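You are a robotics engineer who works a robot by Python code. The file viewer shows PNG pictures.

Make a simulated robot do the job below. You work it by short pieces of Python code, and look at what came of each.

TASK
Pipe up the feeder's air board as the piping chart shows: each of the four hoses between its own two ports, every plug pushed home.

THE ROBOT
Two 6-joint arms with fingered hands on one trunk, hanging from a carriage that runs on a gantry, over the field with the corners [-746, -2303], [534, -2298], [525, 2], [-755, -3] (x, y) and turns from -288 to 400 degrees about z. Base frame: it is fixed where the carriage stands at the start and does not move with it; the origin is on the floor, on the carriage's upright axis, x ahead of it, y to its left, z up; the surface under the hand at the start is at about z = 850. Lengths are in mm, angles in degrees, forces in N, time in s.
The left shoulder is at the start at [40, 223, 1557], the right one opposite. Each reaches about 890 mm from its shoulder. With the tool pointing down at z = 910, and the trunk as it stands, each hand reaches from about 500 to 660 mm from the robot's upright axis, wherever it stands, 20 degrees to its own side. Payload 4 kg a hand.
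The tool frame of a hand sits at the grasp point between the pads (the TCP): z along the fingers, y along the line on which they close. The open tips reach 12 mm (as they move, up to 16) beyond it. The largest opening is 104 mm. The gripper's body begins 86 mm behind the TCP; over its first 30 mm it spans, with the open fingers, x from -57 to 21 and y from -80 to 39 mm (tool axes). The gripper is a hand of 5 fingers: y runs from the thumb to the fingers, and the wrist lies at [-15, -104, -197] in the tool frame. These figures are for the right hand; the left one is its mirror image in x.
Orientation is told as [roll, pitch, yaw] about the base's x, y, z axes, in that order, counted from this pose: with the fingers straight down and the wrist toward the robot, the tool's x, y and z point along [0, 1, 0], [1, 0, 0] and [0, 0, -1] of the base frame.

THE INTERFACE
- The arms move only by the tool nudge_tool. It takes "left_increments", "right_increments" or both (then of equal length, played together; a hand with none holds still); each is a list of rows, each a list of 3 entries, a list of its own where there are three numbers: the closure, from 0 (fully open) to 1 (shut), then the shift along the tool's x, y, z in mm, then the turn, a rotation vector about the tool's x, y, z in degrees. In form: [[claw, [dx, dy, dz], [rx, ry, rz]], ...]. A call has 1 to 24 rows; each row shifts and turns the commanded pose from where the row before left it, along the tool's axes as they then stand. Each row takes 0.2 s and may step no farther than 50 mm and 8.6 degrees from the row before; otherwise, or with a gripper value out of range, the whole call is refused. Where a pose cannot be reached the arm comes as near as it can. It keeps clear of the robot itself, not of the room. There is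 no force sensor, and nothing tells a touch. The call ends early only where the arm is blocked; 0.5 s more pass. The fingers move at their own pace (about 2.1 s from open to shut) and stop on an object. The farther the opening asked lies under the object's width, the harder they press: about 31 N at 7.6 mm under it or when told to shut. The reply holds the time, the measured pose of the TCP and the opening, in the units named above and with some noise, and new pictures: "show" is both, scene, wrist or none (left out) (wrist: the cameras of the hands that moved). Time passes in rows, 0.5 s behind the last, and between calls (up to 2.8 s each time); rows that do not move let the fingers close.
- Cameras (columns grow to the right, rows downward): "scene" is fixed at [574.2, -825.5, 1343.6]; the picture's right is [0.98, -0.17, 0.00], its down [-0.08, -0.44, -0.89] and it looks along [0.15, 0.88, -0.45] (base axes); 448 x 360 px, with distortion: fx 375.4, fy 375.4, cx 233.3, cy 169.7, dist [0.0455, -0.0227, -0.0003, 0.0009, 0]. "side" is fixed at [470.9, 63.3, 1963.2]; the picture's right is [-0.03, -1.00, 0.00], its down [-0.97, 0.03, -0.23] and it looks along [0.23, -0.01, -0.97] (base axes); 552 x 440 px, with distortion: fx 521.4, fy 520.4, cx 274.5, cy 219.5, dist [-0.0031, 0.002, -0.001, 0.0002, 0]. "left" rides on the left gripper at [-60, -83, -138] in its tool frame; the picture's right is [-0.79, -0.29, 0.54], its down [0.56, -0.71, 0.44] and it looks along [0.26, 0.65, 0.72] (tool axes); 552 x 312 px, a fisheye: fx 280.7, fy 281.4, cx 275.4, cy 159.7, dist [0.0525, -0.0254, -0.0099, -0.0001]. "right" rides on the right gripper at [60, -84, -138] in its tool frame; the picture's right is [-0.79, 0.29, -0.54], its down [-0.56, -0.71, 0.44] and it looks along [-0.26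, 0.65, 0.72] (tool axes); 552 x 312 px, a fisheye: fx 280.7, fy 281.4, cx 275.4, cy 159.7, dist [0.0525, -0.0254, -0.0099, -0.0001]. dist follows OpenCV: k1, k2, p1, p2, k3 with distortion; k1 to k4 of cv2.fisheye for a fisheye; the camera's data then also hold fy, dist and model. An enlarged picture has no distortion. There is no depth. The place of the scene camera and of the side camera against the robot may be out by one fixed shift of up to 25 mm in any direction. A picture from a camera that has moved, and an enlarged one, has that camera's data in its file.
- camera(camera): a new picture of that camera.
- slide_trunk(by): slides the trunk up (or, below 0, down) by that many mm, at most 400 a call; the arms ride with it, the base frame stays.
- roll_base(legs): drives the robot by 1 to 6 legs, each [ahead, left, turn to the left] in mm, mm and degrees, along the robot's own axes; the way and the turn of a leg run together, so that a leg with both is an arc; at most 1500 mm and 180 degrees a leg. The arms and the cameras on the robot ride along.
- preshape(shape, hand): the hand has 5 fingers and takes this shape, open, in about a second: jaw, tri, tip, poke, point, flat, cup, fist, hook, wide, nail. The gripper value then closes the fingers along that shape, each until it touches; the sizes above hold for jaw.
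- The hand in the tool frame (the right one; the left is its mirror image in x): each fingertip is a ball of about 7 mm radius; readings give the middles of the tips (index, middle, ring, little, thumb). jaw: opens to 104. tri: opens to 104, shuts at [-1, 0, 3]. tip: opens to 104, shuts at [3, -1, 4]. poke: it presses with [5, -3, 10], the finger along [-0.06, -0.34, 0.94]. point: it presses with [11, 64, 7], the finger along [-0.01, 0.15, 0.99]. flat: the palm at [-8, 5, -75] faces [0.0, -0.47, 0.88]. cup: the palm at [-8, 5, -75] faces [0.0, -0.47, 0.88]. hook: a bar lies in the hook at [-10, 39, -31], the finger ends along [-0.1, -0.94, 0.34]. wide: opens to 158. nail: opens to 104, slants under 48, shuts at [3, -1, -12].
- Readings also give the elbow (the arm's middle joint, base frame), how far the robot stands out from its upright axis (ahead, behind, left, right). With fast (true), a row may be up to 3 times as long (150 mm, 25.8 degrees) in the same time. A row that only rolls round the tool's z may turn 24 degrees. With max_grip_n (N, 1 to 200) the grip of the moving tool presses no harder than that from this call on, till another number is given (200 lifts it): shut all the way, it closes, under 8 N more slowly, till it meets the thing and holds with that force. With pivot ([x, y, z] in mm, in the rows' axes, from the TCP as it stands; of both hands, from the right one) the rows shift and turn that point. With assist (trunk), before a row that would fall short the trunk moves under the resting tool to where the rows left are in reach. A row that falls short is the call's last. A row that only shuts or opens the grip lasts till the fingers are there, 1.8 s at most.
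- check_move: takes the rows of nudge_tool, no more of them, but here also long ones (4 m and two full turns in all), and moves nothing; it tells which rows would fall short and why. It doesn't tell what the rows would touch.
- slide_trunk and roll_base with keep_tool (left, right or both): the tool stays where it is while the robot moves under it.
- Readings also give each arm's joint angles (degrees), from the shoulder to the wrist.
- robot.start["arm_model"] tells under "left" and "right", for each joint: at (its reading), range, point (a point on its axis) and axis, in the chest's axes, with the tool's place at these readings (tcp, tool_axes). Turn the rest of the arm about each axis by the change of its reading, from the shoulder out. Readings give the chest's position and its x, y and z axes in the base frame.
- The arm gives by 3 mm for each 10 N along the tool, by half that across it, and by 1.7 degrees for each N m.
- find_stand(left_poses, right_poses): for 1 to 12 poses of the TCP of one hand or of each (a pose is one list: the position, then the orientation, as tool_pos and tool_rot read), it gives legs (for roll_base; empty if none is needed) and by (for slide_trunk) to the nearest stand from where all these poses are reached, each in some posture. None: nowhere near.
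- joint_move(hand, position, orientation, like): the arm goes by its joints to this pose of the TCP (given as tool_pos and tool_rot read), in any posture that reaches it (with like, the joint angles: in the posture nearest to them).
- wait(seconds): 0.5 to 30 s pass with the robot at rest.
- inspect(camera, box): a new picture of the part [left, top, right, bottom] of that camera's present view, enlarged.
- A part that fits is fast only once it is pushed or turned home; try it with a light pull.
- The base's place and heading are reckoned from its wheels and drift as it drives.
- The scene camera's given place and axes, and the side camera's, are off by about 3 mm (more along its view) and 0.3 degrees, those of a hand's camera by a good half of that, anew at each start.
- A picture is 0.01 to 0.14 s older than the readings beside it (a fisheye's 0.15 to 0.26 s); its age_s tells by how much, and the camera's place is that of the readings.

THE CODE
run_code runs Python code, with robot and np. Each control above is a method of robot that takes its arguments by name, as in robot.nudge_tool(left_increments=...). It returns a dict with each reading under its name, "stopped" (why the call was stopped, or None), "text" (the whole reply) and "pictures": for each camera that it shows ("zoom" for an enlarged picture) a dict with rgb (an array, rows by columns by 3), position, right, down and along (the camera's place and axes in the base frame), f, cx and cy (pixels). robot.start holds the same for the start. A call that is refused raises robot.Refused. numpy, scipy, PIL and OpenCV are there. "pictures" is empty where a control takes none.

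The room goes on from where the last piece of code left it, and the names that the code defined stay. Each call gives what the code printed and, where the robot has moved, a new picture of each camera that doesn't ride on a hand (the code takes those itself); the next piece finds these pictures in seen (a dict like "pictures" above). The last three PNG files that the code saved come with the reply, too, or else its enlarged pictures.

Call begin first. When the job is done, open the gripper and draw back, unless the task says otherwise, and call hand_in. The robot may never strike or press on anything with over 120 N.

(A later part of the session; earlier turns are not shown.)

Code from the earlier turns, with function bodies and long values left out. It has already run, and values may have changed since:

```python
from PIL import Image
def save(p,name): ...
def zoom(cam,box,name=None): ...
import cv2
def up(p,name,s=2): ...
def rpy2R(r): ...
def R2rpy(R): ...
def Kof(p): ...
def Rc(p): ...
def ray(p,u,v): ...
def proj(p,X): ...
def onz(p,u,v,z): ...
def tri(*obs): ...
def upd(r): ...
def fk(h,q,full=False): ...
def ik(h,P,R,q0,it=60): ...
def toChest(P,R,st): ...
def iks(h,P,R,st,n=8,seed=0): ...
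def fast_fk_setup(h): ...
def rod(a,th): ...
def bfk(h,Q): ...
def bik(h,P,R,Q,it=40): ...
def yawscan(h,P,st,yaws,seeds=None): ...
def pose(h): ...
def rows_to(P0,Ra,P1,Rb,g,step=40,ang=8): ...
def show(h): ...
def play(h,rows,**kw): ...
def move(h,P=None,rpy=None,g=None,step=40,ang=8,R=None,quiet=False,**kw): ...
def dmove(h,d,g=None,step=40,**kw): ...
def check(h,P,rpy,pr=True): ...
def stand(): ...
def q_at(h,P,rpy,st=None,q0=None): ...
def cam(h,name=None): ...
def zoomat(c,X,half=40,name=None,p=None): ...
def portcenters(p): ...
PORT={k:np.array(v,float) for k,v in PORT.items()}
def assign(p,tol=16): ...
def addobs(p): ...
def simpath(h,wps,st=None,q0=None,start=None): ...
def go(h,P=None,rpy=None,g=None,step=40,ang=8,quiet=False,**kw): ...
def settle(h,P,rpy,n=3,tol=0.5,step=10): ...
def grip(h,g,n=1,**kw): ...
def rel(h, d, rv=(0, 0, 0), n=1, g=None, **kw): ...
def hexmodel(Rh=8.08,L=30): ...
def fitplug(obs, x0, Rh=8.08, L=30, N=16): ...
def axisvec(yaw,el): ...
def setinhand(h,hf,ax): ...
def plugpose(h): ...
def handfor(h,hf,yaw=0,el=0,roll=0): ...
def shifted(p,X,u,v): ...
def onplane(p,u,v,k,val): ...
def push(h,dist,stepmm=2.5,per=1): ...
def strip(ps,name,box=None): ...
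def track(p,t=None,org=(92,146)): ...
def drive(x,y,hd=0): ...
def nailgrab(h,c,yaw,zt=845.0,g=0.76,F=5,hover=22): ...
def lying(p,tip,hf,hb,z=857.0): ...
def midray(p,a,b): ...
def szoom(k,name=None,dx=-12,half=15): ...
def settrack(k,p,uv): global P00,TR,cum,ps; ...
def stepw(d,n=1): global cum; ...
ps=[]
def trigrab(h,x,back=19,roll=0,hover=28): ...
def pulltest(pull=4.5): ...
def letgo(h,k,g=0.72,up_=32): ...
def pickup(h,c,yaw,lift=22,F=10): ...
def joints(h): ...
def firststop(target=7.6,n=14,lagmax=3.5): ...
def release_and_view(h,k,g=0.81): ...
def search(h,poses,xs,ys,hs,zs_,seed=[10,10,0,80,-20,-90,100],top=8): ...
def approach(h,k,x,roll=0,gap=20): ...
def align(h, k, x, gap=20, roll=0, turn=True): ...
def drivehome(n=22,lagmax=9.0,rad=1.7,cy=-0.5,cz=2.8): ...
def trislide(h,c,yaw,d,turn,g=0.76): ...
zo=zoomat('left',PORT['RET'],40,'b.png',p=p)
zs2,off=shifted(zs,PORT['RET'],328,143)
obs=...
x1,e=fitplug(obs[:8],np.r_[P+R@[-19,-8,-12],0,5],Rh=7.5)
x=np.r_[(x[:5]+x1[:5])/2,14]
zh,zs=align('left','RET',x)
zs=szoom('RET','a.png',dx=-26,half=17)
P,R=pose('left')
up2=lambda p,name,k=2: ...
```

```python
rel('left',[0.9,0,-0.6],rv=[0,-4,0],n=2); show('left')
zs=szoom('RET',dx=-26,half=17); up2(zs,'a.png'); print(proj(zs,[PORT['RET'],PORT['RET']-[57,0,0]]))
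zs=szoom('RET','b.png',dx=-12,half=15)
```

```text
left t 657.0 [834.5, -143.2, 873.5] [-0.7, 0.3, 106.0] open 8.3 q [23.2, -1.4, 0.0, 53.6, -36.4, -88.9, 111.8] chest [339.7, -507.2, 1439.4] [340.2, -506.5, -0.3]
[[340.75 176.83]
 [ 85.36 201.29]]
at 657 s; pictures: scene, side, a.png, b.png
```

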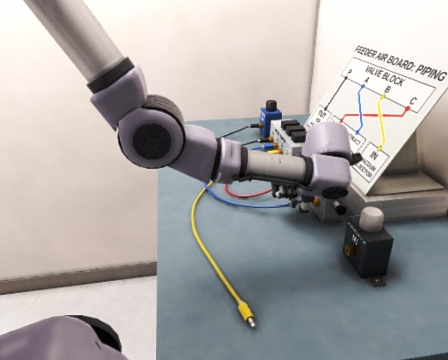

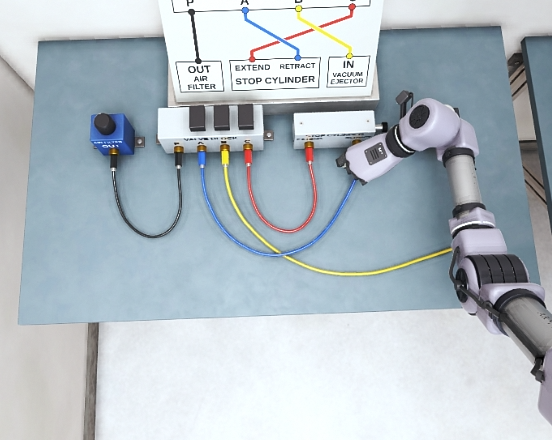

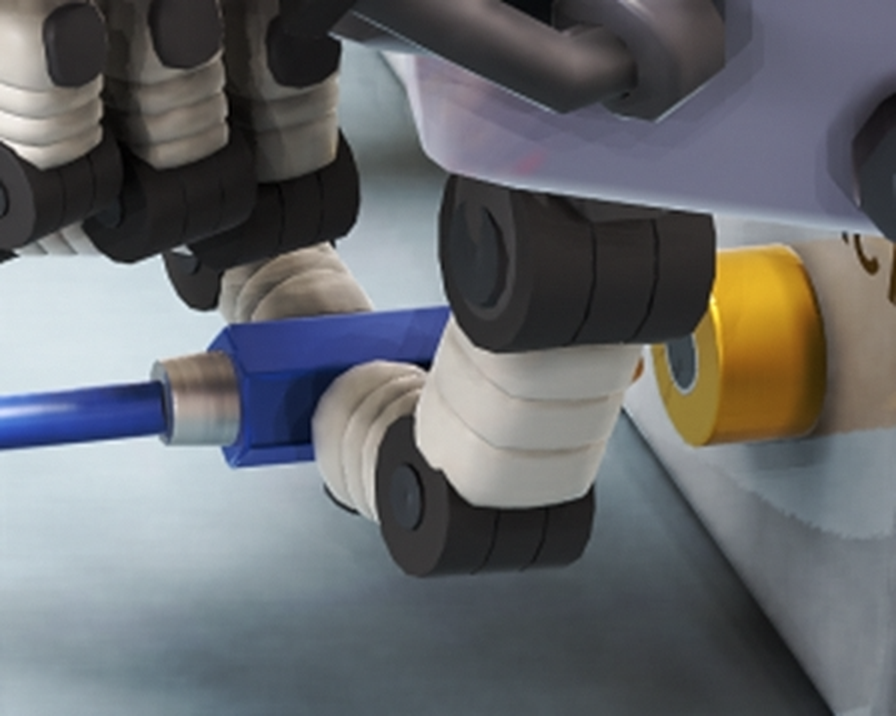

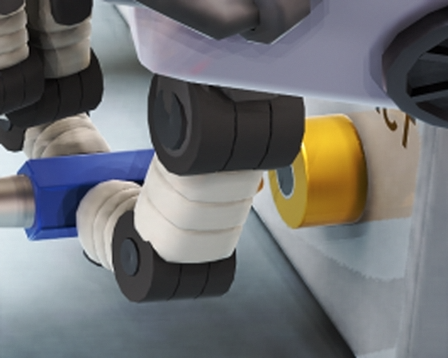

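```python
szoom.__defaults__=(None,-26,17)
zs=szoom('RET'); zs0=dict(zs); zs0['position']=zs['position']-off; zs2,off=shifted(zs0,PORT['RET'],341.5,181); print(off)
zs=szoom('RET'); print(proj(zs,PORT['RET']))
settrack('RET',zs,(81,201)+(proj(zs,PORT['RET'])-[341.5,181])); g=firststop(); strip([ps[0],ps[len(ps)//2],ps[-1]],'a.png')
```

```text
[-2.04 -4.85 -8.77]
[341.5 170.3]
cmd [3. 0. 0.] meas [3.8 0.2 0.8] gap 17.4 low -0.8 (17, 0, 0.98) [[-6.7, 8.9, -11.8], [10.1, -1.8, -58.4], [-1.0, -13.8, -12.8]]
cmd [6. 0. 0.] meas [ 6.8 -0.1 -0.7] gap 15.2 low -0.4 (27, 1, 0.99) [[-6.7, 8.9, -11.8], [10.1, -1.8, -58.4], [-1.0, -13.8, -12.8]]
cmd [9. 0. 0.] meas [ 9.8 -1.5 -0.1] gap 12.1 low 0.4 (41, 3, 0.98) [[-6.7, 8.9, -11.8], [10.1, -1.8, -58.4], [-1.0, -13.8, -12.8]]
cmd [12.  0.  0.] meas [10.9 -0.6 -2.8] gap 10.7 low 1.2 (47, 6, 0.96) [[-6.7, 8.9, -11.8], [10.1, -1.8, -58.4], [-1.0, -13.8, -12.8]]
cmd [14.9  -0.17  0.  ] meas [11.8 -0.3 -1.3] gap 10.5 low 1.2 (48, 6, 0.98) [[-6.7, 8.9, -11.8], [10.1, -1.8, -58.4], [-0.1, -14.0, -12.9]]
cmd [15.8  -0.69  3.13] meas [15.9 -0.7  1.8] gap 10.1 low -2.5 (50, -11, 0.53) [[-6.7, 8.9, -11.8], [10.1, -1.8, -58.4], [1.0, -12.9, -12.7]]
cmd [18.8  -1.22 -0.  ] meas [17.8 -0.8 -1.7] gap 10.7 low 0.9 (47, 5, 0.5) [[-6.7, 8.9, -11.8], [10.1, -1.8, -58.4], [1.0, -12.9, -12.7]]
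cmd [21.8   0.5  -0.08] meas [17.8 -1.  -1.8] gap 10.1 low 0.6 (50, 3, 0.49) [[-6.7, 8.9, -11.8], [10.1, -1.8, -58.4], [1.2, -13.3, -14.3]]
cmd [21.8   0.4   3.04] meas [18.8 -0.1 -0.5] gap 10.3 low -2.1 (49, -9, 0.49) [[-6.7, 8.9, -11.8], [10.1, -1.8, -58.4], [1.2, -13.3, -14.3]]
cmd [22.8  -1.45  2.65] meas [19.2 -0.8 -1.6] gap 10.1 low -0.6 (50, -2, 0.46) [[-6.7, 8.9, -11.8], [10.1, -1.8, -58.4], [1.2, -13.3, -14.3]]
cmd [23.2  -1.19  0.92] meas [20.4 -0.6 -3.2] gap 10.1 low 0.1 (50, 1, 0.46) [[-6.7, 8.9, -11.8], [10.1, -1.8, -58.4], [1.2, -13.3, -14.3]]
cmd [24.4   0.8   1.29] meas [20.7 -0.1 -3.4] gap 10.1 low -0.1 (50, 0, 0.46) [[-6.7, 8.9, -11.8], [10.1, -1.8, -58.4], [1.2, -13.3, -14.3]]
cmd [24.7  -0.33  3.36] meas [19.  -0.6  0.3] gap 10.1 low -1.4 (50, -6, 0.46) [[-6.7, 8.9, -11.8], [10.1, -1.8, -58.4], [1.2, -13.3, -14.3]]
cmd [24.7  -2.16  3.14] meas [20.7 -1.  -0.6] gap 10.1 low -1.0 (50, -4, 0.44) [[-6.7, 8.9, -11.8], [10.1, -1.8, -58.4], [0.0, -13.3, -13.5]]
at 664 s; pictures: scene, side, a.png
```

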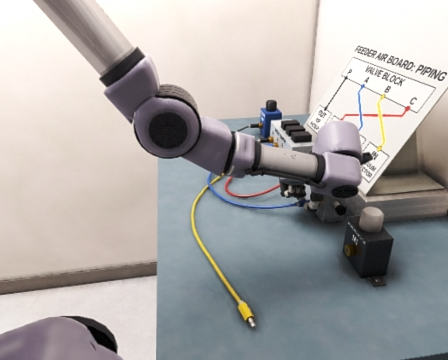

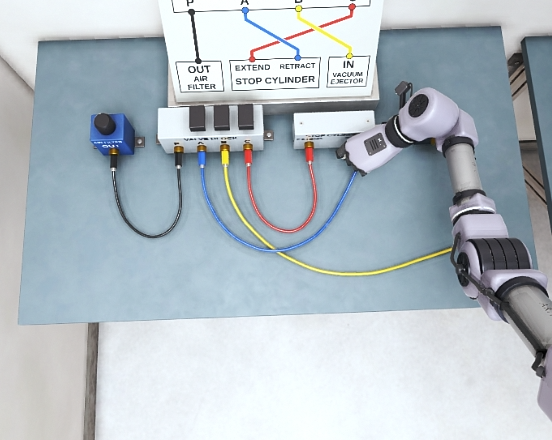

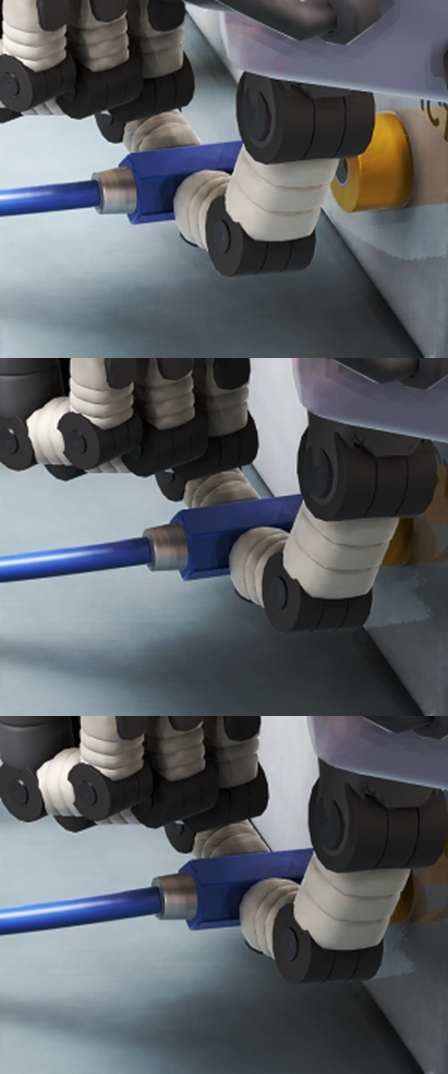

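```python
def track(p,t=None,org=(92,146)):
    a=cv2.cvtColor(p['rgb'],cv2.COLOR_RGB2GRAY); b=cv2.cvtColor(t,cv2.COLOR_RGB2GRAY)
    x0,y0=max(0,org[0]-40),max(0,org[1]-25); m=cv2.matchTemplate(a[y0:y0+b.shape[0]+50,x0:x0+b.shape[1]+150],b,cv2.TM_CCOEFF_NORMED); _,mx,_,loc=cv2.minMaxLoc(m)
    return loc[0]+x0-org[0],loc[1]+y0-org[1],round(mx,2)
print([track(p,TR['t'],TR['org']) for p in ps])
zh,zs=release_and_view('left','RET')
```

```text
[(17, 0, 0.98), (27, 1, 0.99), (41, 3, 0.98), (47, 6, 0.96), (48, 6, 0.98), (66, -14, 0.97), (69, 1, 0.98), (68, -1, 0.97), (70, -13, 0.92), (75, -7, 0.98), (74, -3, 0.98), (73, -4, 0.97), (75, -11, 0.98), (78, -9, 0.98)]
cmd [20.7  -2.16  3.14] meas [20.1 -1.9  0.3] gap 3.6 low -1.5 (79, -9, 0.97) [[-6.7, 8.9, -11.8], [10.1, -1.8, -58.4], [-0.4, -13.0, -13.3]]
left opening 20.8 [[-6.3, 15.6, -11.9], [10.3, -4.4, -47.9], [26.4, -6.6, -55.2], [42.2, -11.0, -62.2], [0.4, -17.7, -13.0]]
left opening 27.0 [[-6.3, 20.0, 4.1], [9.8, 20.2, 4.0], [26.4, -6.6, -55.2], [42.2, -11.0, -62.2], [-0.6, -22.4, 2.5]]
left t 672.2 [806.9, -143.0, 919.5] [0.1, -0.1, 90.2] open 27.5 q [12.3, -1.5, 0.0, 77.6, -38.4, -90.5, 90.6] chest [339.6, -507.0, 1439.6] [340.2, -506.5, -0.3]
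(78, -18, 0.65) [341.5 170.3]
at 672 s; pictures: scene, side, b.png, c.png
```

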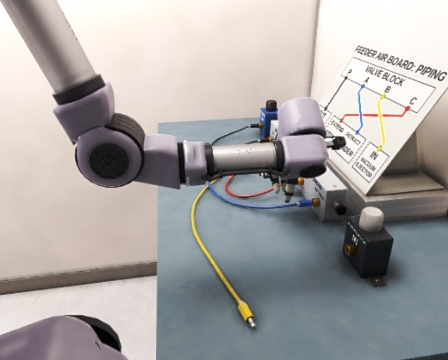

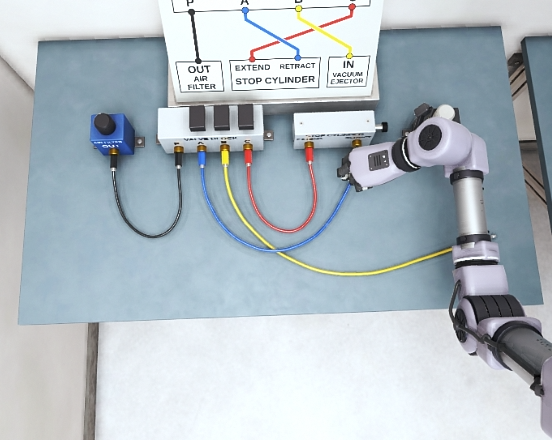

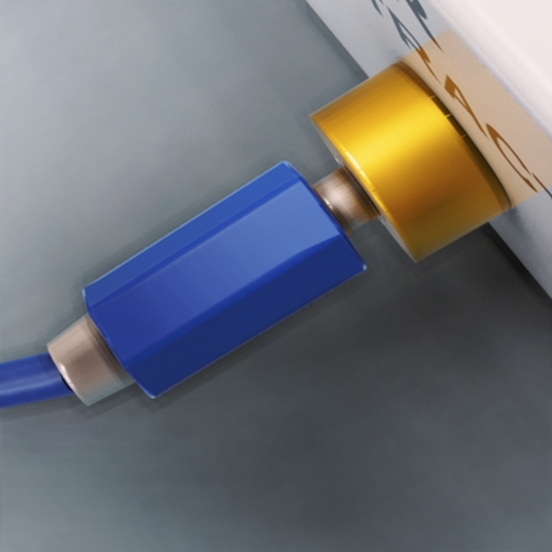

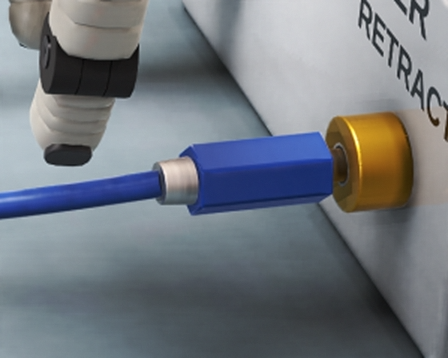

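```python
PORT['RET']=onz(zh,*midray(zh,(310,117),(417,262)),885.3); print(PORT['RET'])
zs0=dict(zs); zs0['position']=zs['position']-off
zs2,off=shifted(zs0,PORT['RET'],341.5,164); print(off)
obs=[(zh,'f',286,161),(zh,'f',366,270),(zh,'b',84,289),(zh,'b',153,399),(zh,'fe',66,376),(zs2,'f',320,132),(zs2,'f',333,158),(zs2,'f',332,192),(zs2,'b',192,144),(zs2,'b',201,170),(zs2,'b',191,215),(zs2,'fe',160,183)]
x,e=fitplug(obs,np.r_[PORT['RET']-[4,0,0],0,0],Rh=7.5); print(x,e,PORT['RET']-x[:3])
r=(x[5]-30+30)%60-30; print('flats at',r)
trigrab('left',x,back=19,roll=float(np.clip(r,-12,5))); zs=szoom('RET','a.png'); print(track(zs,TR['t'],TR['org']))
```

```text
[ 876.78 -143.97  885.3 ]
[-1.84 -5.14 -9.1 ]
[ 871.93 -144.37  885.38    2.48   -1.73   14.71] 0.3496308138156335 [ 4.85  0.4  -0.08]
flats at -15.287763827784783
left t 675.0 [853.8, -142.6, 887.9] [-0.1, 12.5, 89.7] open 27.6 q [20.9, 3.2, 0.0, 64.9, -21.6, -85.6, 90.6] chest [339.6, -507.1, 1439.6] [340.2, -506.5, -0.3]
aim [ 852.96 -142.13  887.86]
left opening 8.9 [[-6.0, 10.5, 2.6], [10.5, 9.4, 4.0], [25.9, -7.2, -57.8], [41.5, -8.3, -64.0], [0.3, -15.3, 3.1]]
left opening 5.6 [[-5.8, 8.4, 4.2], [10.3, 8.2, 4.4], [27.4, -5.7, -63.7], [42.5, -8.3, -70.3], [-0.6, -13.9, 2.2]]
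(78, 3, 0.63)
at 677 s; pictures: scene, side, a.png
```

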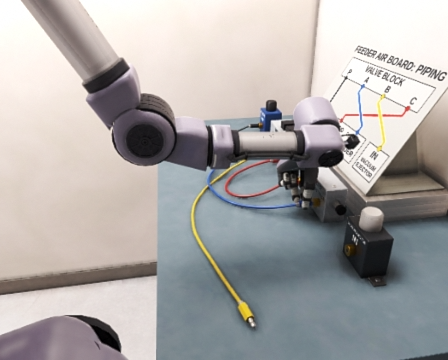

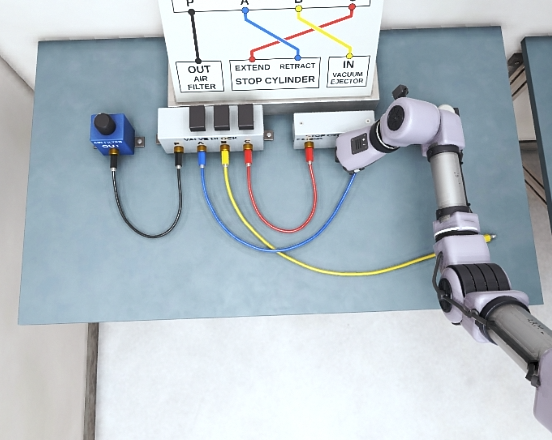

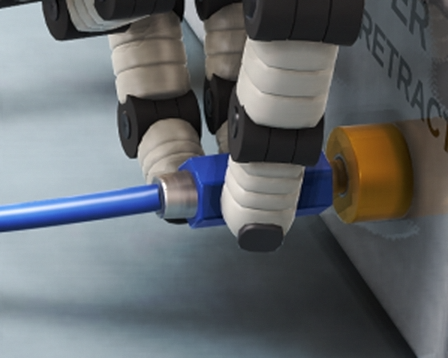

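```python
print(proj(zs,PORT['RET']))
settrack('RET',zs,(160,195)); g=drivehome(); strip([ps[0],ps[len(ps)//2],ps[-1]],'a.png')
```

```text
[341.5 174.7]
cmd [2.5  0.33 0.78] meas [ 0.4  1.5 -1.5] gap 3.9 low 0.4 (-1, -1, 0.99) [[-5.6, 8.5, 3.9], [10.3, 8.2, 4.4], [1.0, -13.9, 1.4]]
cmd [5.   0.01 2.26] meas [ 0.7  1.7 -1.4] gap 3.9 low 0.2 (-1, -2, 0.97) [[-5.6, 8.5, 3.9], [10.3, 8.2, 4.4], [1.0, -13.9, 1.4]]
cmd [ 7.5  -1.42  2.87] meas [ 0.9  1.3 -1. ] gap 3.7 low -0.2 (0, -4, 0.99) [[-5.7, 9.1, 4.3], [10.3, 8.2, 4.4], [1.0, -13.9, 1.4]]
cmd [ 9.9  -1.88  1.8 ] meas [ 1.8 -0.3 -1.1] gap 3.5 low 0.9 (1, 1, 0.98) [[-5.7, 9.1, 4.3], [10.4, 8.9, 3.4], [0.3, -12.8, 2.4]]
cmd [11.1   0.02  1.1 ] meas [ 2.5  2.2 -1.7] gap 3.3 low 1.4 (2, 3, 0.96) [[-6.6, 8.7, 2.1], [10.1, 8.2, 3.9], [1.0, -14.1, 1.6]]
cmd [11.75  1.2   2.76] meas [ 5.5  1.6 -0.7] gap 0.1 low -0.3 (16, -6, 0.96) [[-6.6, 8.7, 2.1], [10.1, 8.2, 3.9], [1.2, -14.5, 3.0]]
cmd [12.95  0.02  4.04] meas [ 5.6  1.2 -0.2] gap -1.0 low -0.5 (21, -7, 0.97) [[-6.6, 8.7, 2.1], [10.1, 8.2, 3.9], [-0.3, -13.8, 3.1]]
cmd [14.15 -1.67  3.28] meas [ 4.9  1.  -0.6] gap -1.0 low -0.0 (21, -5, 0.94) [[-6.6, 8.7, 2.1], [10.1, 8.2, 3.9], [1.4, -14.2, 3.0]]
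cmd [14.85 -1.88  1.69] meas [ 5.2  1.1 -1.1] gap -1.0 low 0.4 (21, -3, 0.97) [[-6.6, 8.7, 2.1], [10.1, 8.2, 3.9], [1.4, -14.2, 3.0]]
cmd [14.85  0.03  0.93] meas [ 6.9  1.6 -1.2] gap -0.7 low 0.6 (20, -2, 0.98) [[-6.1, 7.3, 2.9], [10.1, 8.2, 3.9], [1.4, -14.2, 3.0]]
at 683 s; pictures: scene, side, a.png
```

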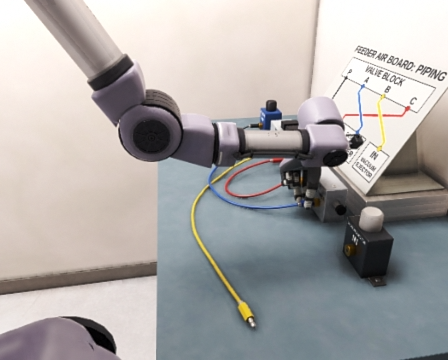

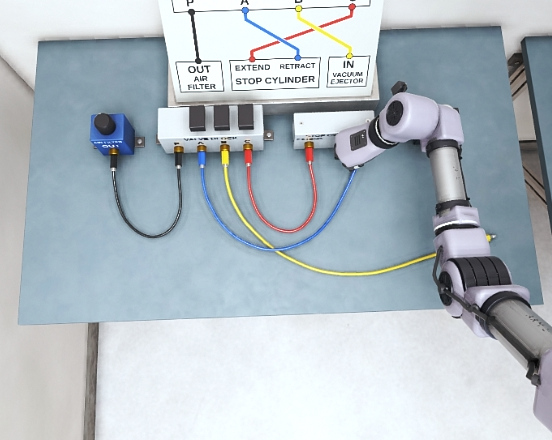

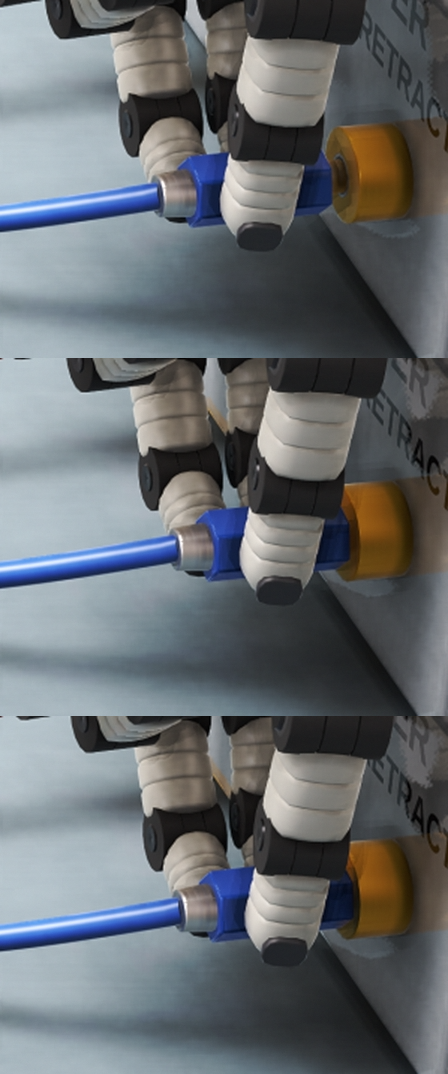

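```python
g1=pulltest(); print(g1)
if g1[0]<1.2: letgo('left','RET')
```

```text
cmd [ 5.9  1.6 -0.7] meas [ 4.9  1.3 -1.2] gap -0.7 low 0.2 (20, -4, 0.97) [[-6.1, 7.3, 2.9], [10.1, 8.2, 3.9], [-0.1, -14.3, 3.0]]
cmd [ 0.4  1.6 -1.7] meas [ 4.1  1.6 -0.3] gap -1.0 low 0.2 (21, -4, 0.98) [[-6.1, 7.3, 2.9], [10.1, 8.2, 3.9], [-0.8, -13.9, 2.4]]
cmd [ 4.1  1.6 -0.7] meas [ 4.4  1.7 -0.3] gap -1.0 low 0.2 (21, -4, 0.98) [[-6.1, 7.3, 2.9], [10.1, 8.2, 3.9], [-0.8, -13.9, 2.4]]
(np.float64(-0.969806394947106), np.float64(0.20930110224666265), np.float64(-3.7000000000000455))
left opening 31.3 [[-7.8, 21.8, 4.0], [10.8, 21.7, 4.4], [25.8, -7.0, -55.5], [42.1, -10.5, -62.3], [-0.8, -22.3, 3.6]]
left t 688.5 [812.6, -134.3, 918.3] [-0.1, 12.4, 89.7] open 31.6 q [13.4, 5.0, 0.0, 81.3, -19.7, -93.8, 87.5] chest [339.4, -506.3, 1439.9] [340.2, -506.5, -0.3]
(20, -4, 0.77)
at 688 s; pictures: scene, side, b.png, c.png
```

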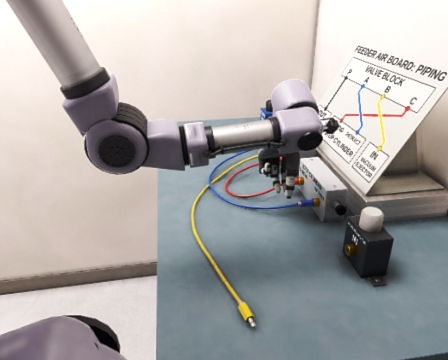

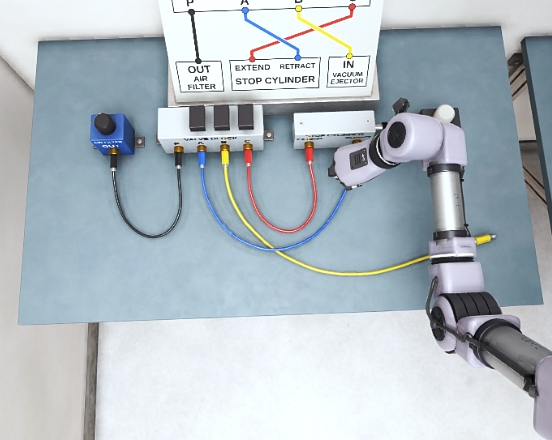

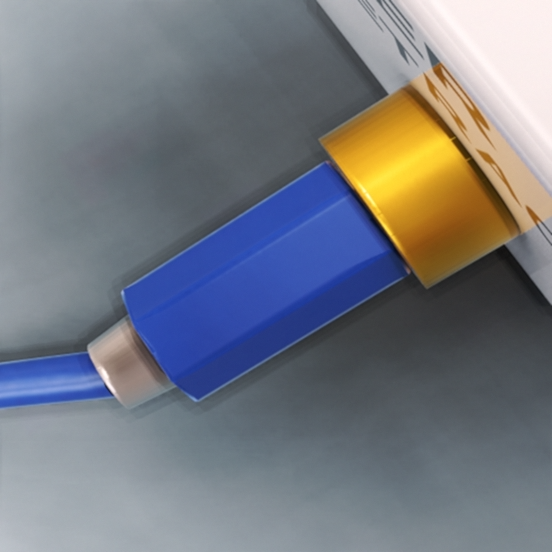

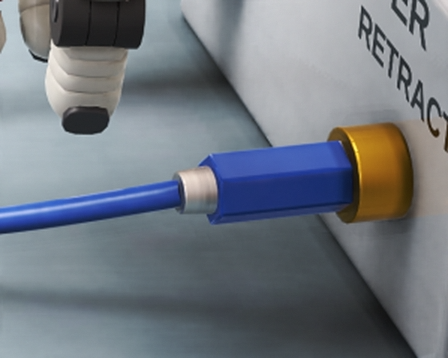

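```python
go('left',[720,-150,990],[0,0,70],quiet=True); go('left',[620,-240,1000],[0,0,0])
print(stand())
for sx,sy in [(340,-10),(300,-10),(340,-60),(300,-60),(340,-110)]:
    st=(sx,sy,0,1440); s0=(np.array([sx+288,sy-283,990.]),rpy2R([0,0,0]))
    print(sx,sy)
    print(' rev',simpath('right',[([668,-400,885],[0,0,18]),([668,-400,862],[0,0,18]),([683,-380,862],[0,0,90]),([683,-380,910],[0,0,90])],st=st,start=s0))
    print(' nat',simpath('right',[([660,-380,910],[0,0,-102]),([681,-380,845],[0,0,-102]),([785,-319,874],[0,0,-109]),([855,-319,874],[0,0,-109]),([855,-319,888],[0,0,-90])],st=st,start=s0))
```

```text
left t 691.9 [620.4, -241.5, 1002.1] [-0.2, 0.1, 0.0] open 31.6 q [-34.2, -1.5, 0.0, 141.1, -0.5, -70.0, -0.9] chest [339.5, -506.2, 1439.9] [340.2, -506.5, -0.3]
(339.5, -506.2, -0.3, 1439.9)
340 -10
 rev (True, [-35, 14, 88, 7, -88, -93], [-3, 37, 134, 74, -40, 9], 61)
 nat (True, [-33, -8, 43, -44, -98, 10], [30, 2, 136, -4, -66, 119], 63)
300 -10
 rev (True, [-33, 14, 80, 7, -93, -96], [6, 34, 134, 70, -45, 8], 62)
 nat (True, [-33, -7, 20, -43, -98, 10], [43, 2, 136, -4, -66, 126], 26)
340 -60
 rev (True, [-34, 12, 94, 7, -90, -89], [-4, 30, 134, 67, -46, 5], 63)
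 nat (True, [-33, -14, 41, -49, -96, 9], [30, 0, 136, -5, -65, 123], 62)
300 -60
 rev (True, [-32, 11, 86, 7, -94, -91], [4, 26, 133, 64, -49, 5], 64)
 nat (True, [-32, -13, 14, -48, -97, 9], [45, 0, 136, -5, -66, 131], 18)
340 -110
 rev (True, [-33, 8, 98, 6, -94, -86], [-5, 21, 133, 58, -50, 1], 66)
 nat (True, [-33, -21, 36, -56, -96, 7], [32, -1, 136, -6, -64, 128], 55)
at 692 s; pictures: scene, side
```

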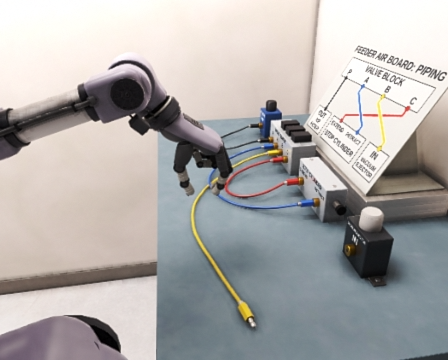

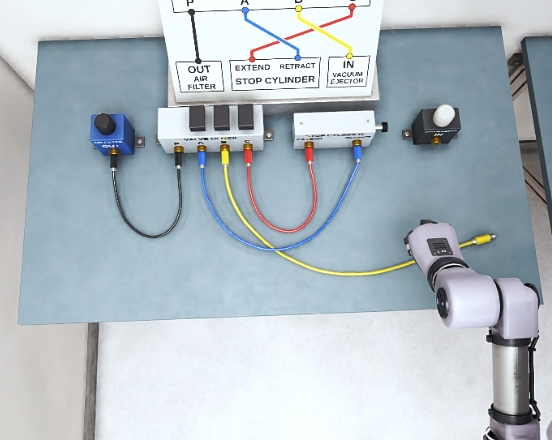

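```python
drive(340,-8,0)
HAND='right'
upd(robot.preshape(shape='tri',hand='right')); grip('right',0.76,2)
go('right',[655,-375,915],[0,0,18]); upd(robot.wait(seconds=0.5))
p=cam('right','a.png'); zh=zoomat('right',[668,-400,857],65,'b.png',p=p)
```

```text
left t 696.0 [618.9, 257.2, 1001.7] [-0.3, 0.1, 0.4] open 31.6 q [-34.2, -1.2, 0.0, 141.2, -0.4, -70.1, -0.5] chest [339.5, -8.8, 1440.4] [339.9, -6.2, -0.1]
right t 696.0 [628.9, -289.5, 989.5] [0.3, 0.0, 0.0] open 27.3 q [-33.5, 4.6, 0.0, 138.0, 2.1, -67.4, 3.5] chest [339.5, -8.8, 1440.4] [339.9, -6.2, -0.1]
right opening 22.7 [[7.3, 20.1, 4.0], [-9.4, 20.0, 3.7], [-26.2, -7.4, -55.2], [-41.6, -9.6, -61.4], [1.1, -19.9, 2.8]]
right t 701.2 [654.4, -375.5, 915.8] [0.1, 0.0, 18.2] open 23.1 q [-33.4, 35.7, 0.0, 118.6, 31.5, -43.9, -2.9] chest [339.4, -8.6, 1440.4] [339.8, -6.1, -0.1]
at 702 s; pictures: scene, side, a.png, b.png
```

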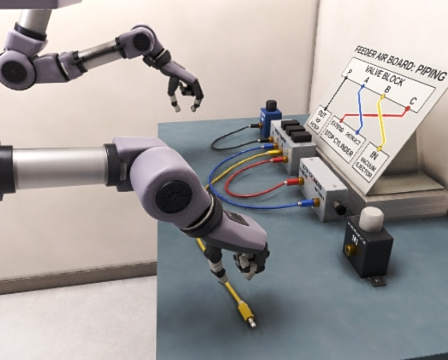

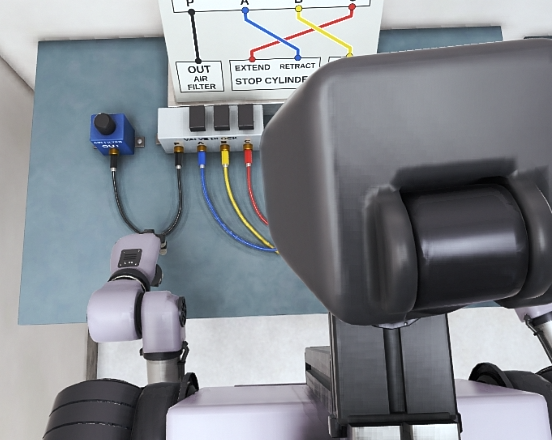

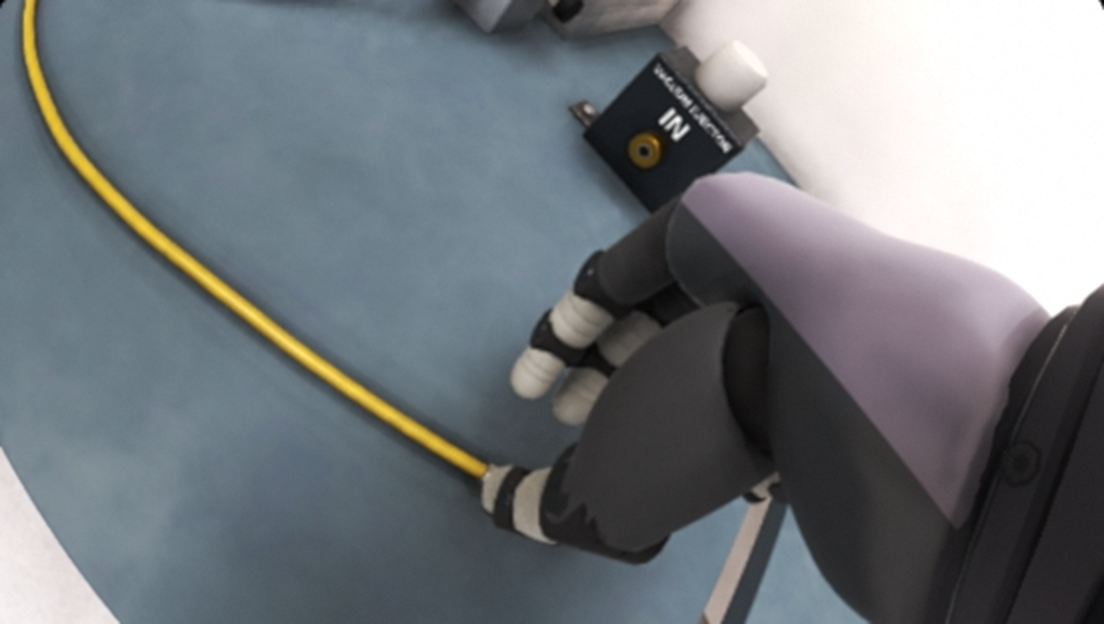

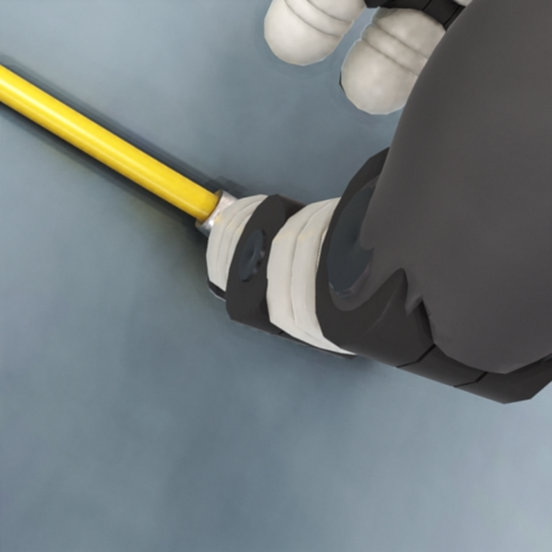

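```python
zi=zoomat('right',PORT['IN'],30,'c.png',p=p)
go('right',[668,-425,912],[0,0,18]); upd(robot.wait(seconds=0.5))
p=cam('right','a.png'); zh=zoomat('right',[668,-400,857],65,'b.png',p=p)
```

```text
right t 702.5 [667.6, -424.1, 911.6] [0.3, 0.2, 17.8] open 23.1 q [-32.5, 44.4, 0.0, 112.4, 39.8, -37.6, -3.1] chest [339.4, -8.7, 1440.4] [339.9, -6.2, -0.1]
at 703 s; pictures: scene, side, c.png, a.png, b.png
```

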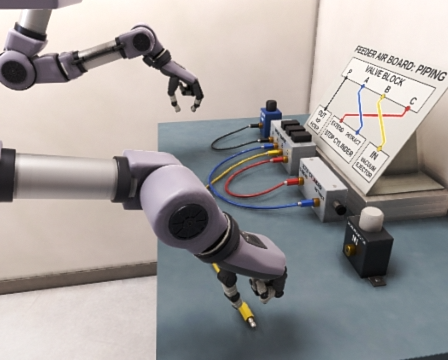

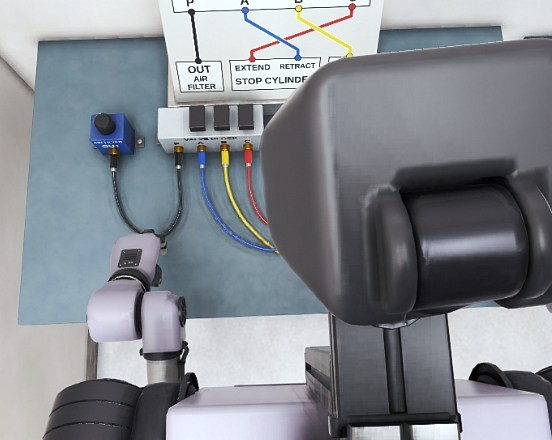

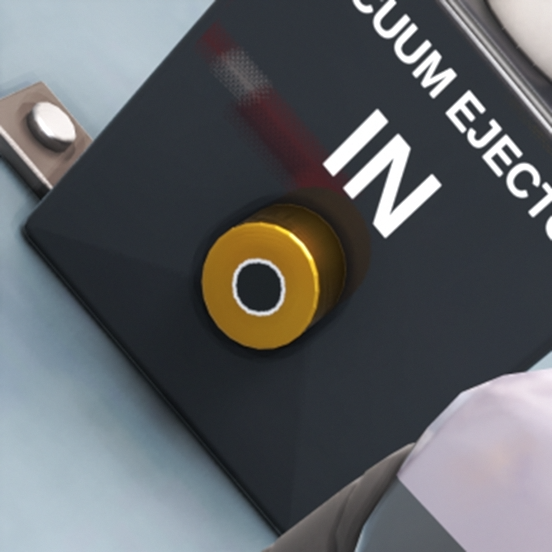

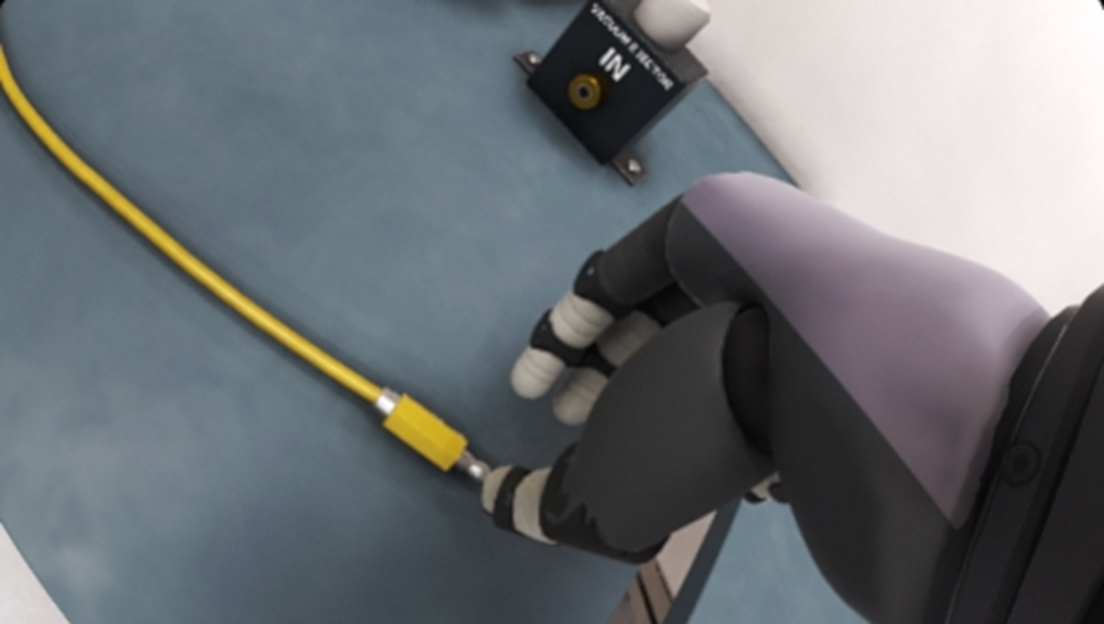

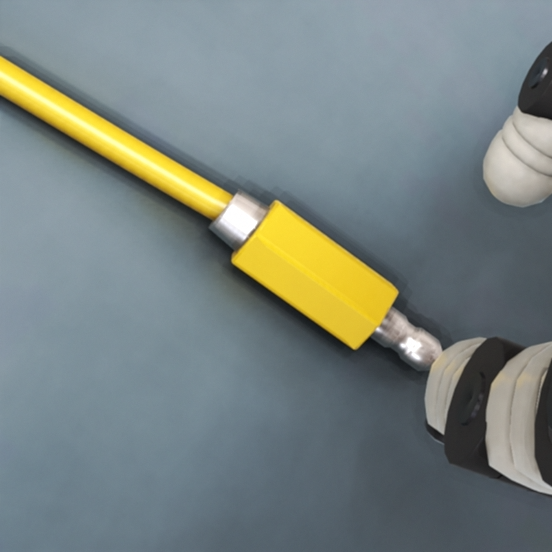

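```python
PORT['IN']=onz(zi,259,286,885.3); print(PORT['IN'])
hf,ax,yw=lying(zh,(438,360),(378,320),(253,231))
c=hf-17*ax; S=hf-37*ax; c2=S+[20+10,10,0]; print(c,S,c2)
print(simpath('right',[([c[0],c[1],885],[0,0,yw+90]),([c[0],c[1],862],[0,0,yw+90]),([c2[0],c2[1],862],[0,0,95]),([c2[0],c2[1],910],[0,0,95])]))
trislide('right',c,yw+90,c2-c,5-yw)
```

```text
[ 875.99 -318.48  885.3 ]
tip [ 674.04 -433.64  857.  ] hf [ 670.26 -419.21  857.  ] hb [ 663.52 -389.72  857.  ] yaw -76.5
[ 666.4  -402.19  857.  ] [ 661.73 -382.74  857.  ] [ 691.73 -372.74  857.  ]
(True, [-31, 29, 85, 32, -94, -98], [1, 39, 111, 71, -39, -3], 66)
right t 705.3 [666.0, -402.3, 862.1] [-0.1, 0.1, 13.5] open 23.1 q [-27.5, 30.6, 0.0, 106.1, 32.4, -39.7, -7.9] chest [339.5, -8.8, 1440.4] [339.9, -6.2, -0.1]
right opening 10.0 [[7.2, 11.8, 4.1], [-9.9, 13.2, 3.7], [-26.3, -7.5, -61.5], [-42.7, -10.3, -65.3], [0.1, -13.5, 3.3]]
right t 711.4 [690.7, -373.9, 863.1] [-0.5, -0.2, 94.9] open 8.2 q [0.4, 29.4, 0.0, 86.3, 66.3, -91.4, -97.4] chest [339.4, -9.1, 1440.4] [339.9, -6.2, -0.1]
right opening 26.1 [[7.0, 19.8, 4.1], [-9.4, 19.2, 3.9], [-25.7, -6.5, -56.0], [-42.2, -10.4, -61.8], [0.9, -20.9, 3.6]]
at 714 s; pictures: scene, side
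```

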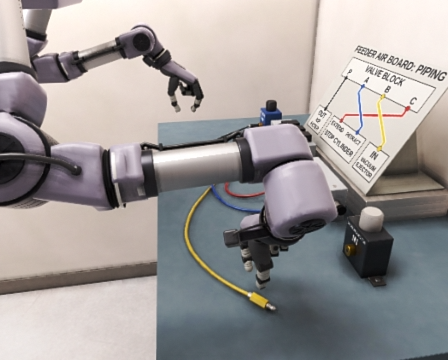

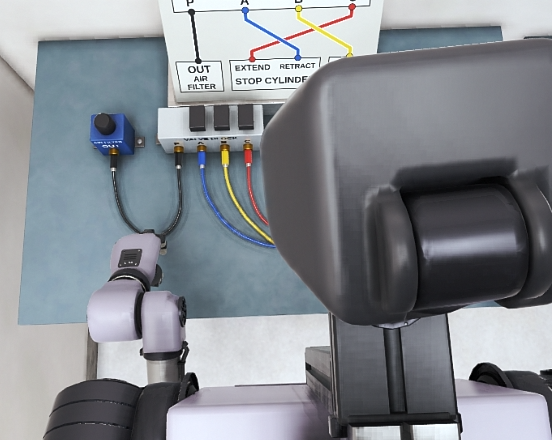

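```python
p=cam('right','a.png'); zh=zoomat('right',[680,-385,857],70,'b.png',p=p); zoom('scene',[170,130,400,330],'c.png')
```

```text
at 714 s; pictures: a.png, b.png, c.png
```

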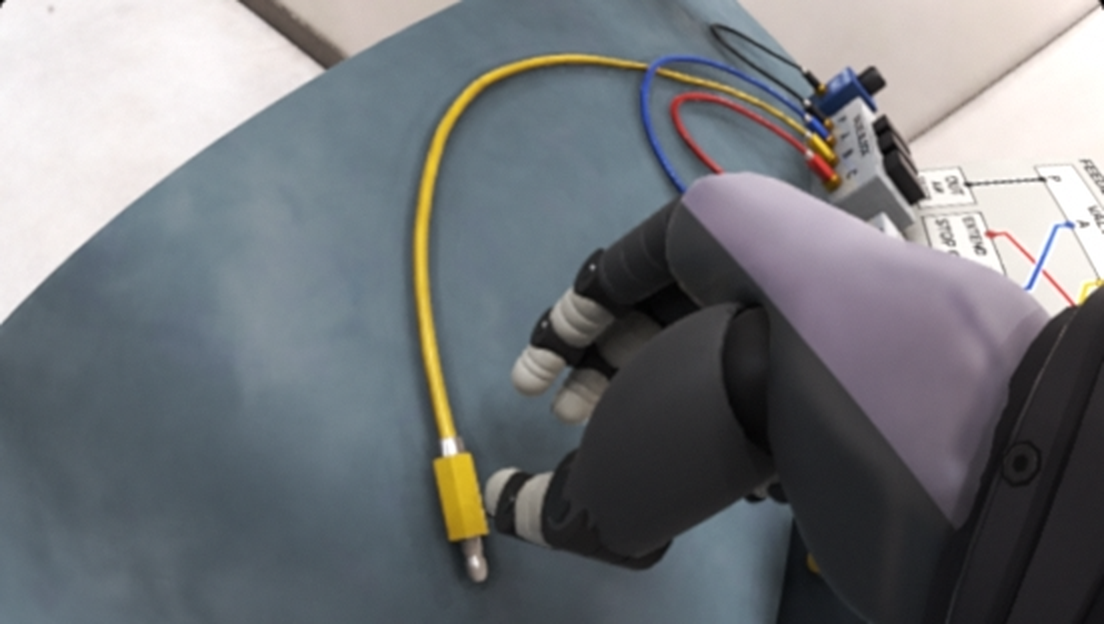

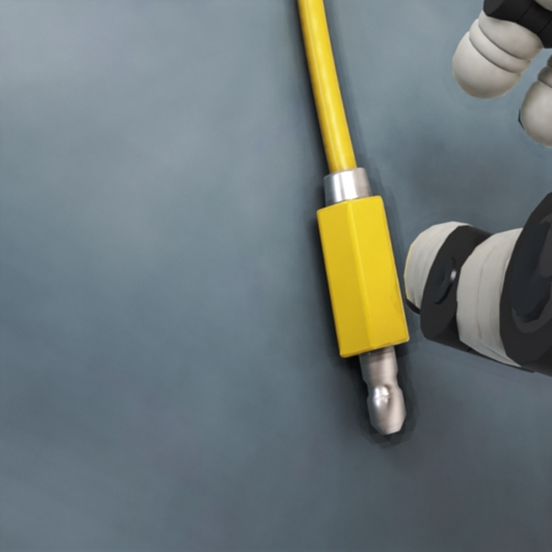

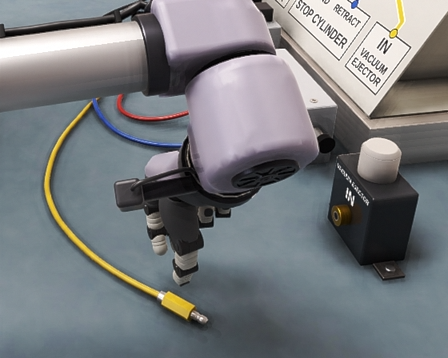

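```python
hf,ax,yw=lying(zh,(389,432),(375,350),(351,204))
c=hf-17*ax
print([onz(p,u/2,v/2,853.5).round().tolist() for u,v in [(430,350),(420,240),(440,130),(500,75),(570,60),(645,67),(760,103)]])
s0=(np.array([640,-330,930.]),rpy2R([0,0,0]))
q0=[-33,14,0,130,7,-60,0]
for cc,y in [(c,yw),([740,-345],-25),([760,-330],-15)]:
    print(cc,y,simpath('right',[([cc[0]-20,cc[1]+10,910],[0,0,y-102]),([cc[0],cc[1],845],[0,0,y-102]),([785,-319,874],[0,0,-109])],start=s0,q0=q0))
print(simpath('right',[([c[0],c[1],885],[0,0,yw+90]),([c[0],c[1],862],[0,0,yw+90]),([765,-325,862],[0,0,95])]))
```

```text
tip [ 713.77 -407.07  857.  ] hf [ 703.49 -395.3   857.  ] hb [ 683.75 -372.36  857.  ] yaw -49.1
[[654.0, -338.0, 854.0], [623.0, -296.0, 854.0], [591.0, -228.0, 854.0], [588.0, -148.0, 854.0], [611.0, -66.0, 854.0], [660.0, 26.0, 854.0], [796.0, 204.0, 854.0]]
[ 692.27 -382.25  857.  ] -49.14664782908206 (False, [-33, -8, 65, -43, -115, 18], [15, 12, 124, -1, -55, 148], 81)
[740, -345] -25 (True, [-32, -9, 63, -46, -111, 17], [15, 11, 124, -1, -56, 129], 82)
[760, -330] -15 (True, [-32, -10, 61, -47, -106, 17], [15, 11, 124, -1, -56, 122], 82)
(True, [-20, 18, 74, 54, -95, -99], [14, 38, 105, 72, -53, -41], 72)
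at 714 s; pictures: none, as the robot has not moved
```

```python
c2=np.array([762,-322,857.])
trislide('right',c,yw+90,c2-c,0-yw)
upd(robot.wait(seconds=0.5))
p=cam('right','a.png'); zh=zoomat('right',[760,-332,857],70,'b.png',p=p)
```

```text
right t 717.8 [691.4, -380.2, 862.5] [-0.2, 0.0, 41.2] open 25.3 q [-17.8, 33.3, 0.0, 101.1, 57.6, -52.8, -45.6] chest [339.5, -8.8, 1440.4] [339.9, -6.2, -0.1]
right opening 12.6 [[6.2, 12.2, 4.1], [-10.1, 12.2, 3.4], [-26.2, -6.2, -57.9], [-42.2, -9.9, -63.9], [-0.7, -15.0, 2.0]]
right t 722.6 [761.1, -323.0, 862.9] [0.1, 0.3, 90.0] open 10.6 q [11.5, 18.9, 0.0, 77.8, 55.2, -92.5, -93.2] chest [339.4, -9.1, 1440.4] [339.9, -6.2, -0.1]
right opening 27.3 [[6.5, 22.1, 4.1], [-10.0, 17.5, 4.5], [-25.7, -7.0, -56.2], [-41.4, -10.5, -61.7], [-0.1, -21.3, 3.5]]
at 726 s; pictures: scene, side, a.png, b.png
```

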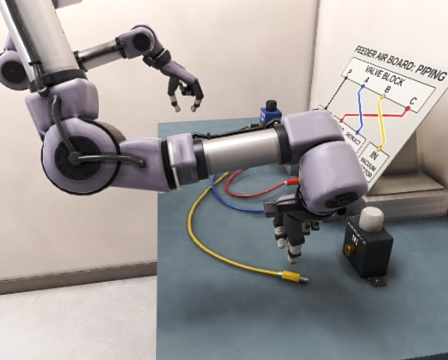

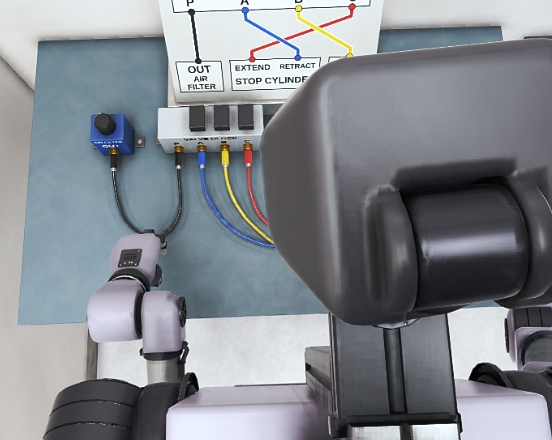

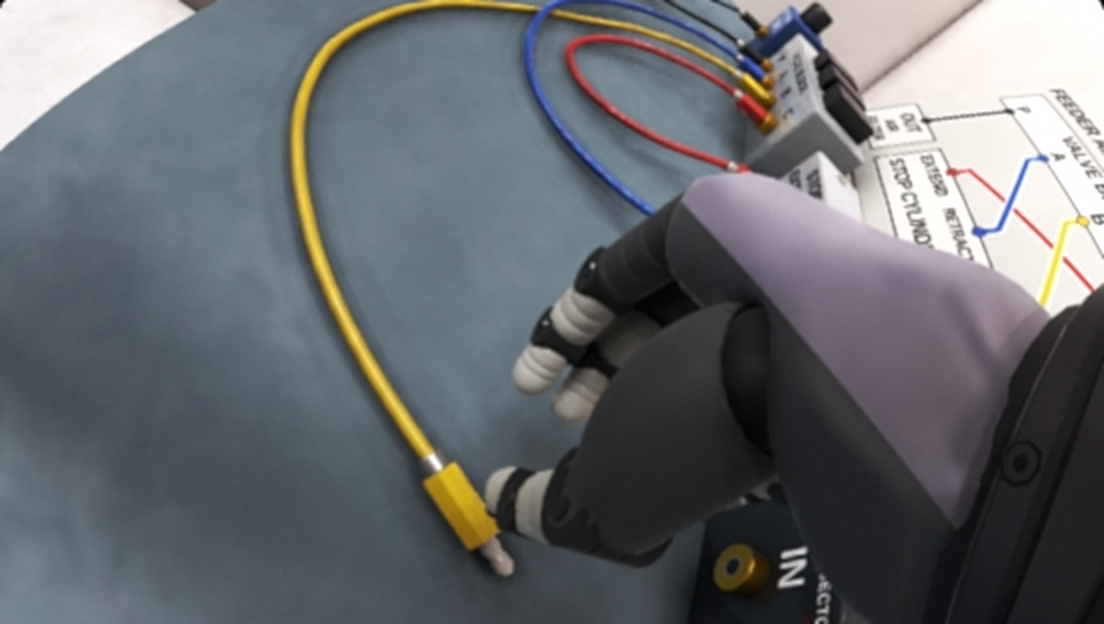

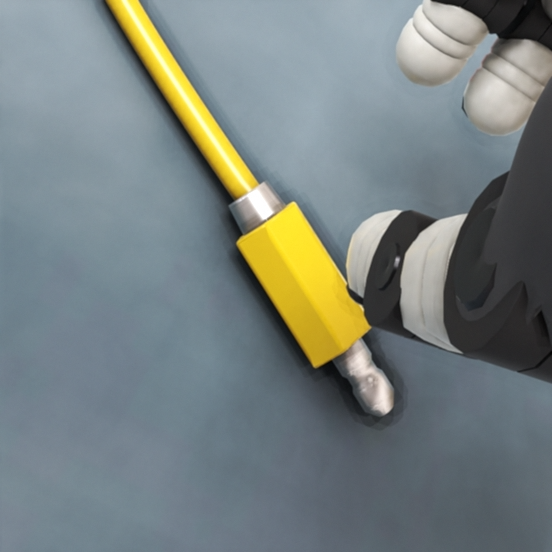

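```python
hf,ax,yw=lying(zh,(383,413),(345,348),(265,221)); c=hf-17*ax; print(c)
ze=zoomat('scene',PORT['IN']+[25,0,35],50,'a.png'); print(proj(ze,PORT['IN']))
print(simpath('right',[([700,-330,960],[0,0,60]),([680,-330,960],[0,0,0]),([700,-325,950],[0,0,-70]),([730,-320,915],[0,0,yw-102]),([c[0],c[1],845],[0,0,yw-102]),([785,-319,874],[0,0,-109])]))
```

```text
tip [ 790.11 -353.06  857.  ] hf [ 777.25 -345.43  857.  ] hb [ 750.39 -330.78  857.  ] yaw -29.3
[ 761.82 -337.06  857.  ]
[170.05 241.58]
(True, [-26, -11, 55, -48, -114, -77], [19, 38, 127, 64, -60, 135], 66)
at 726 s; pictures: a.png
```

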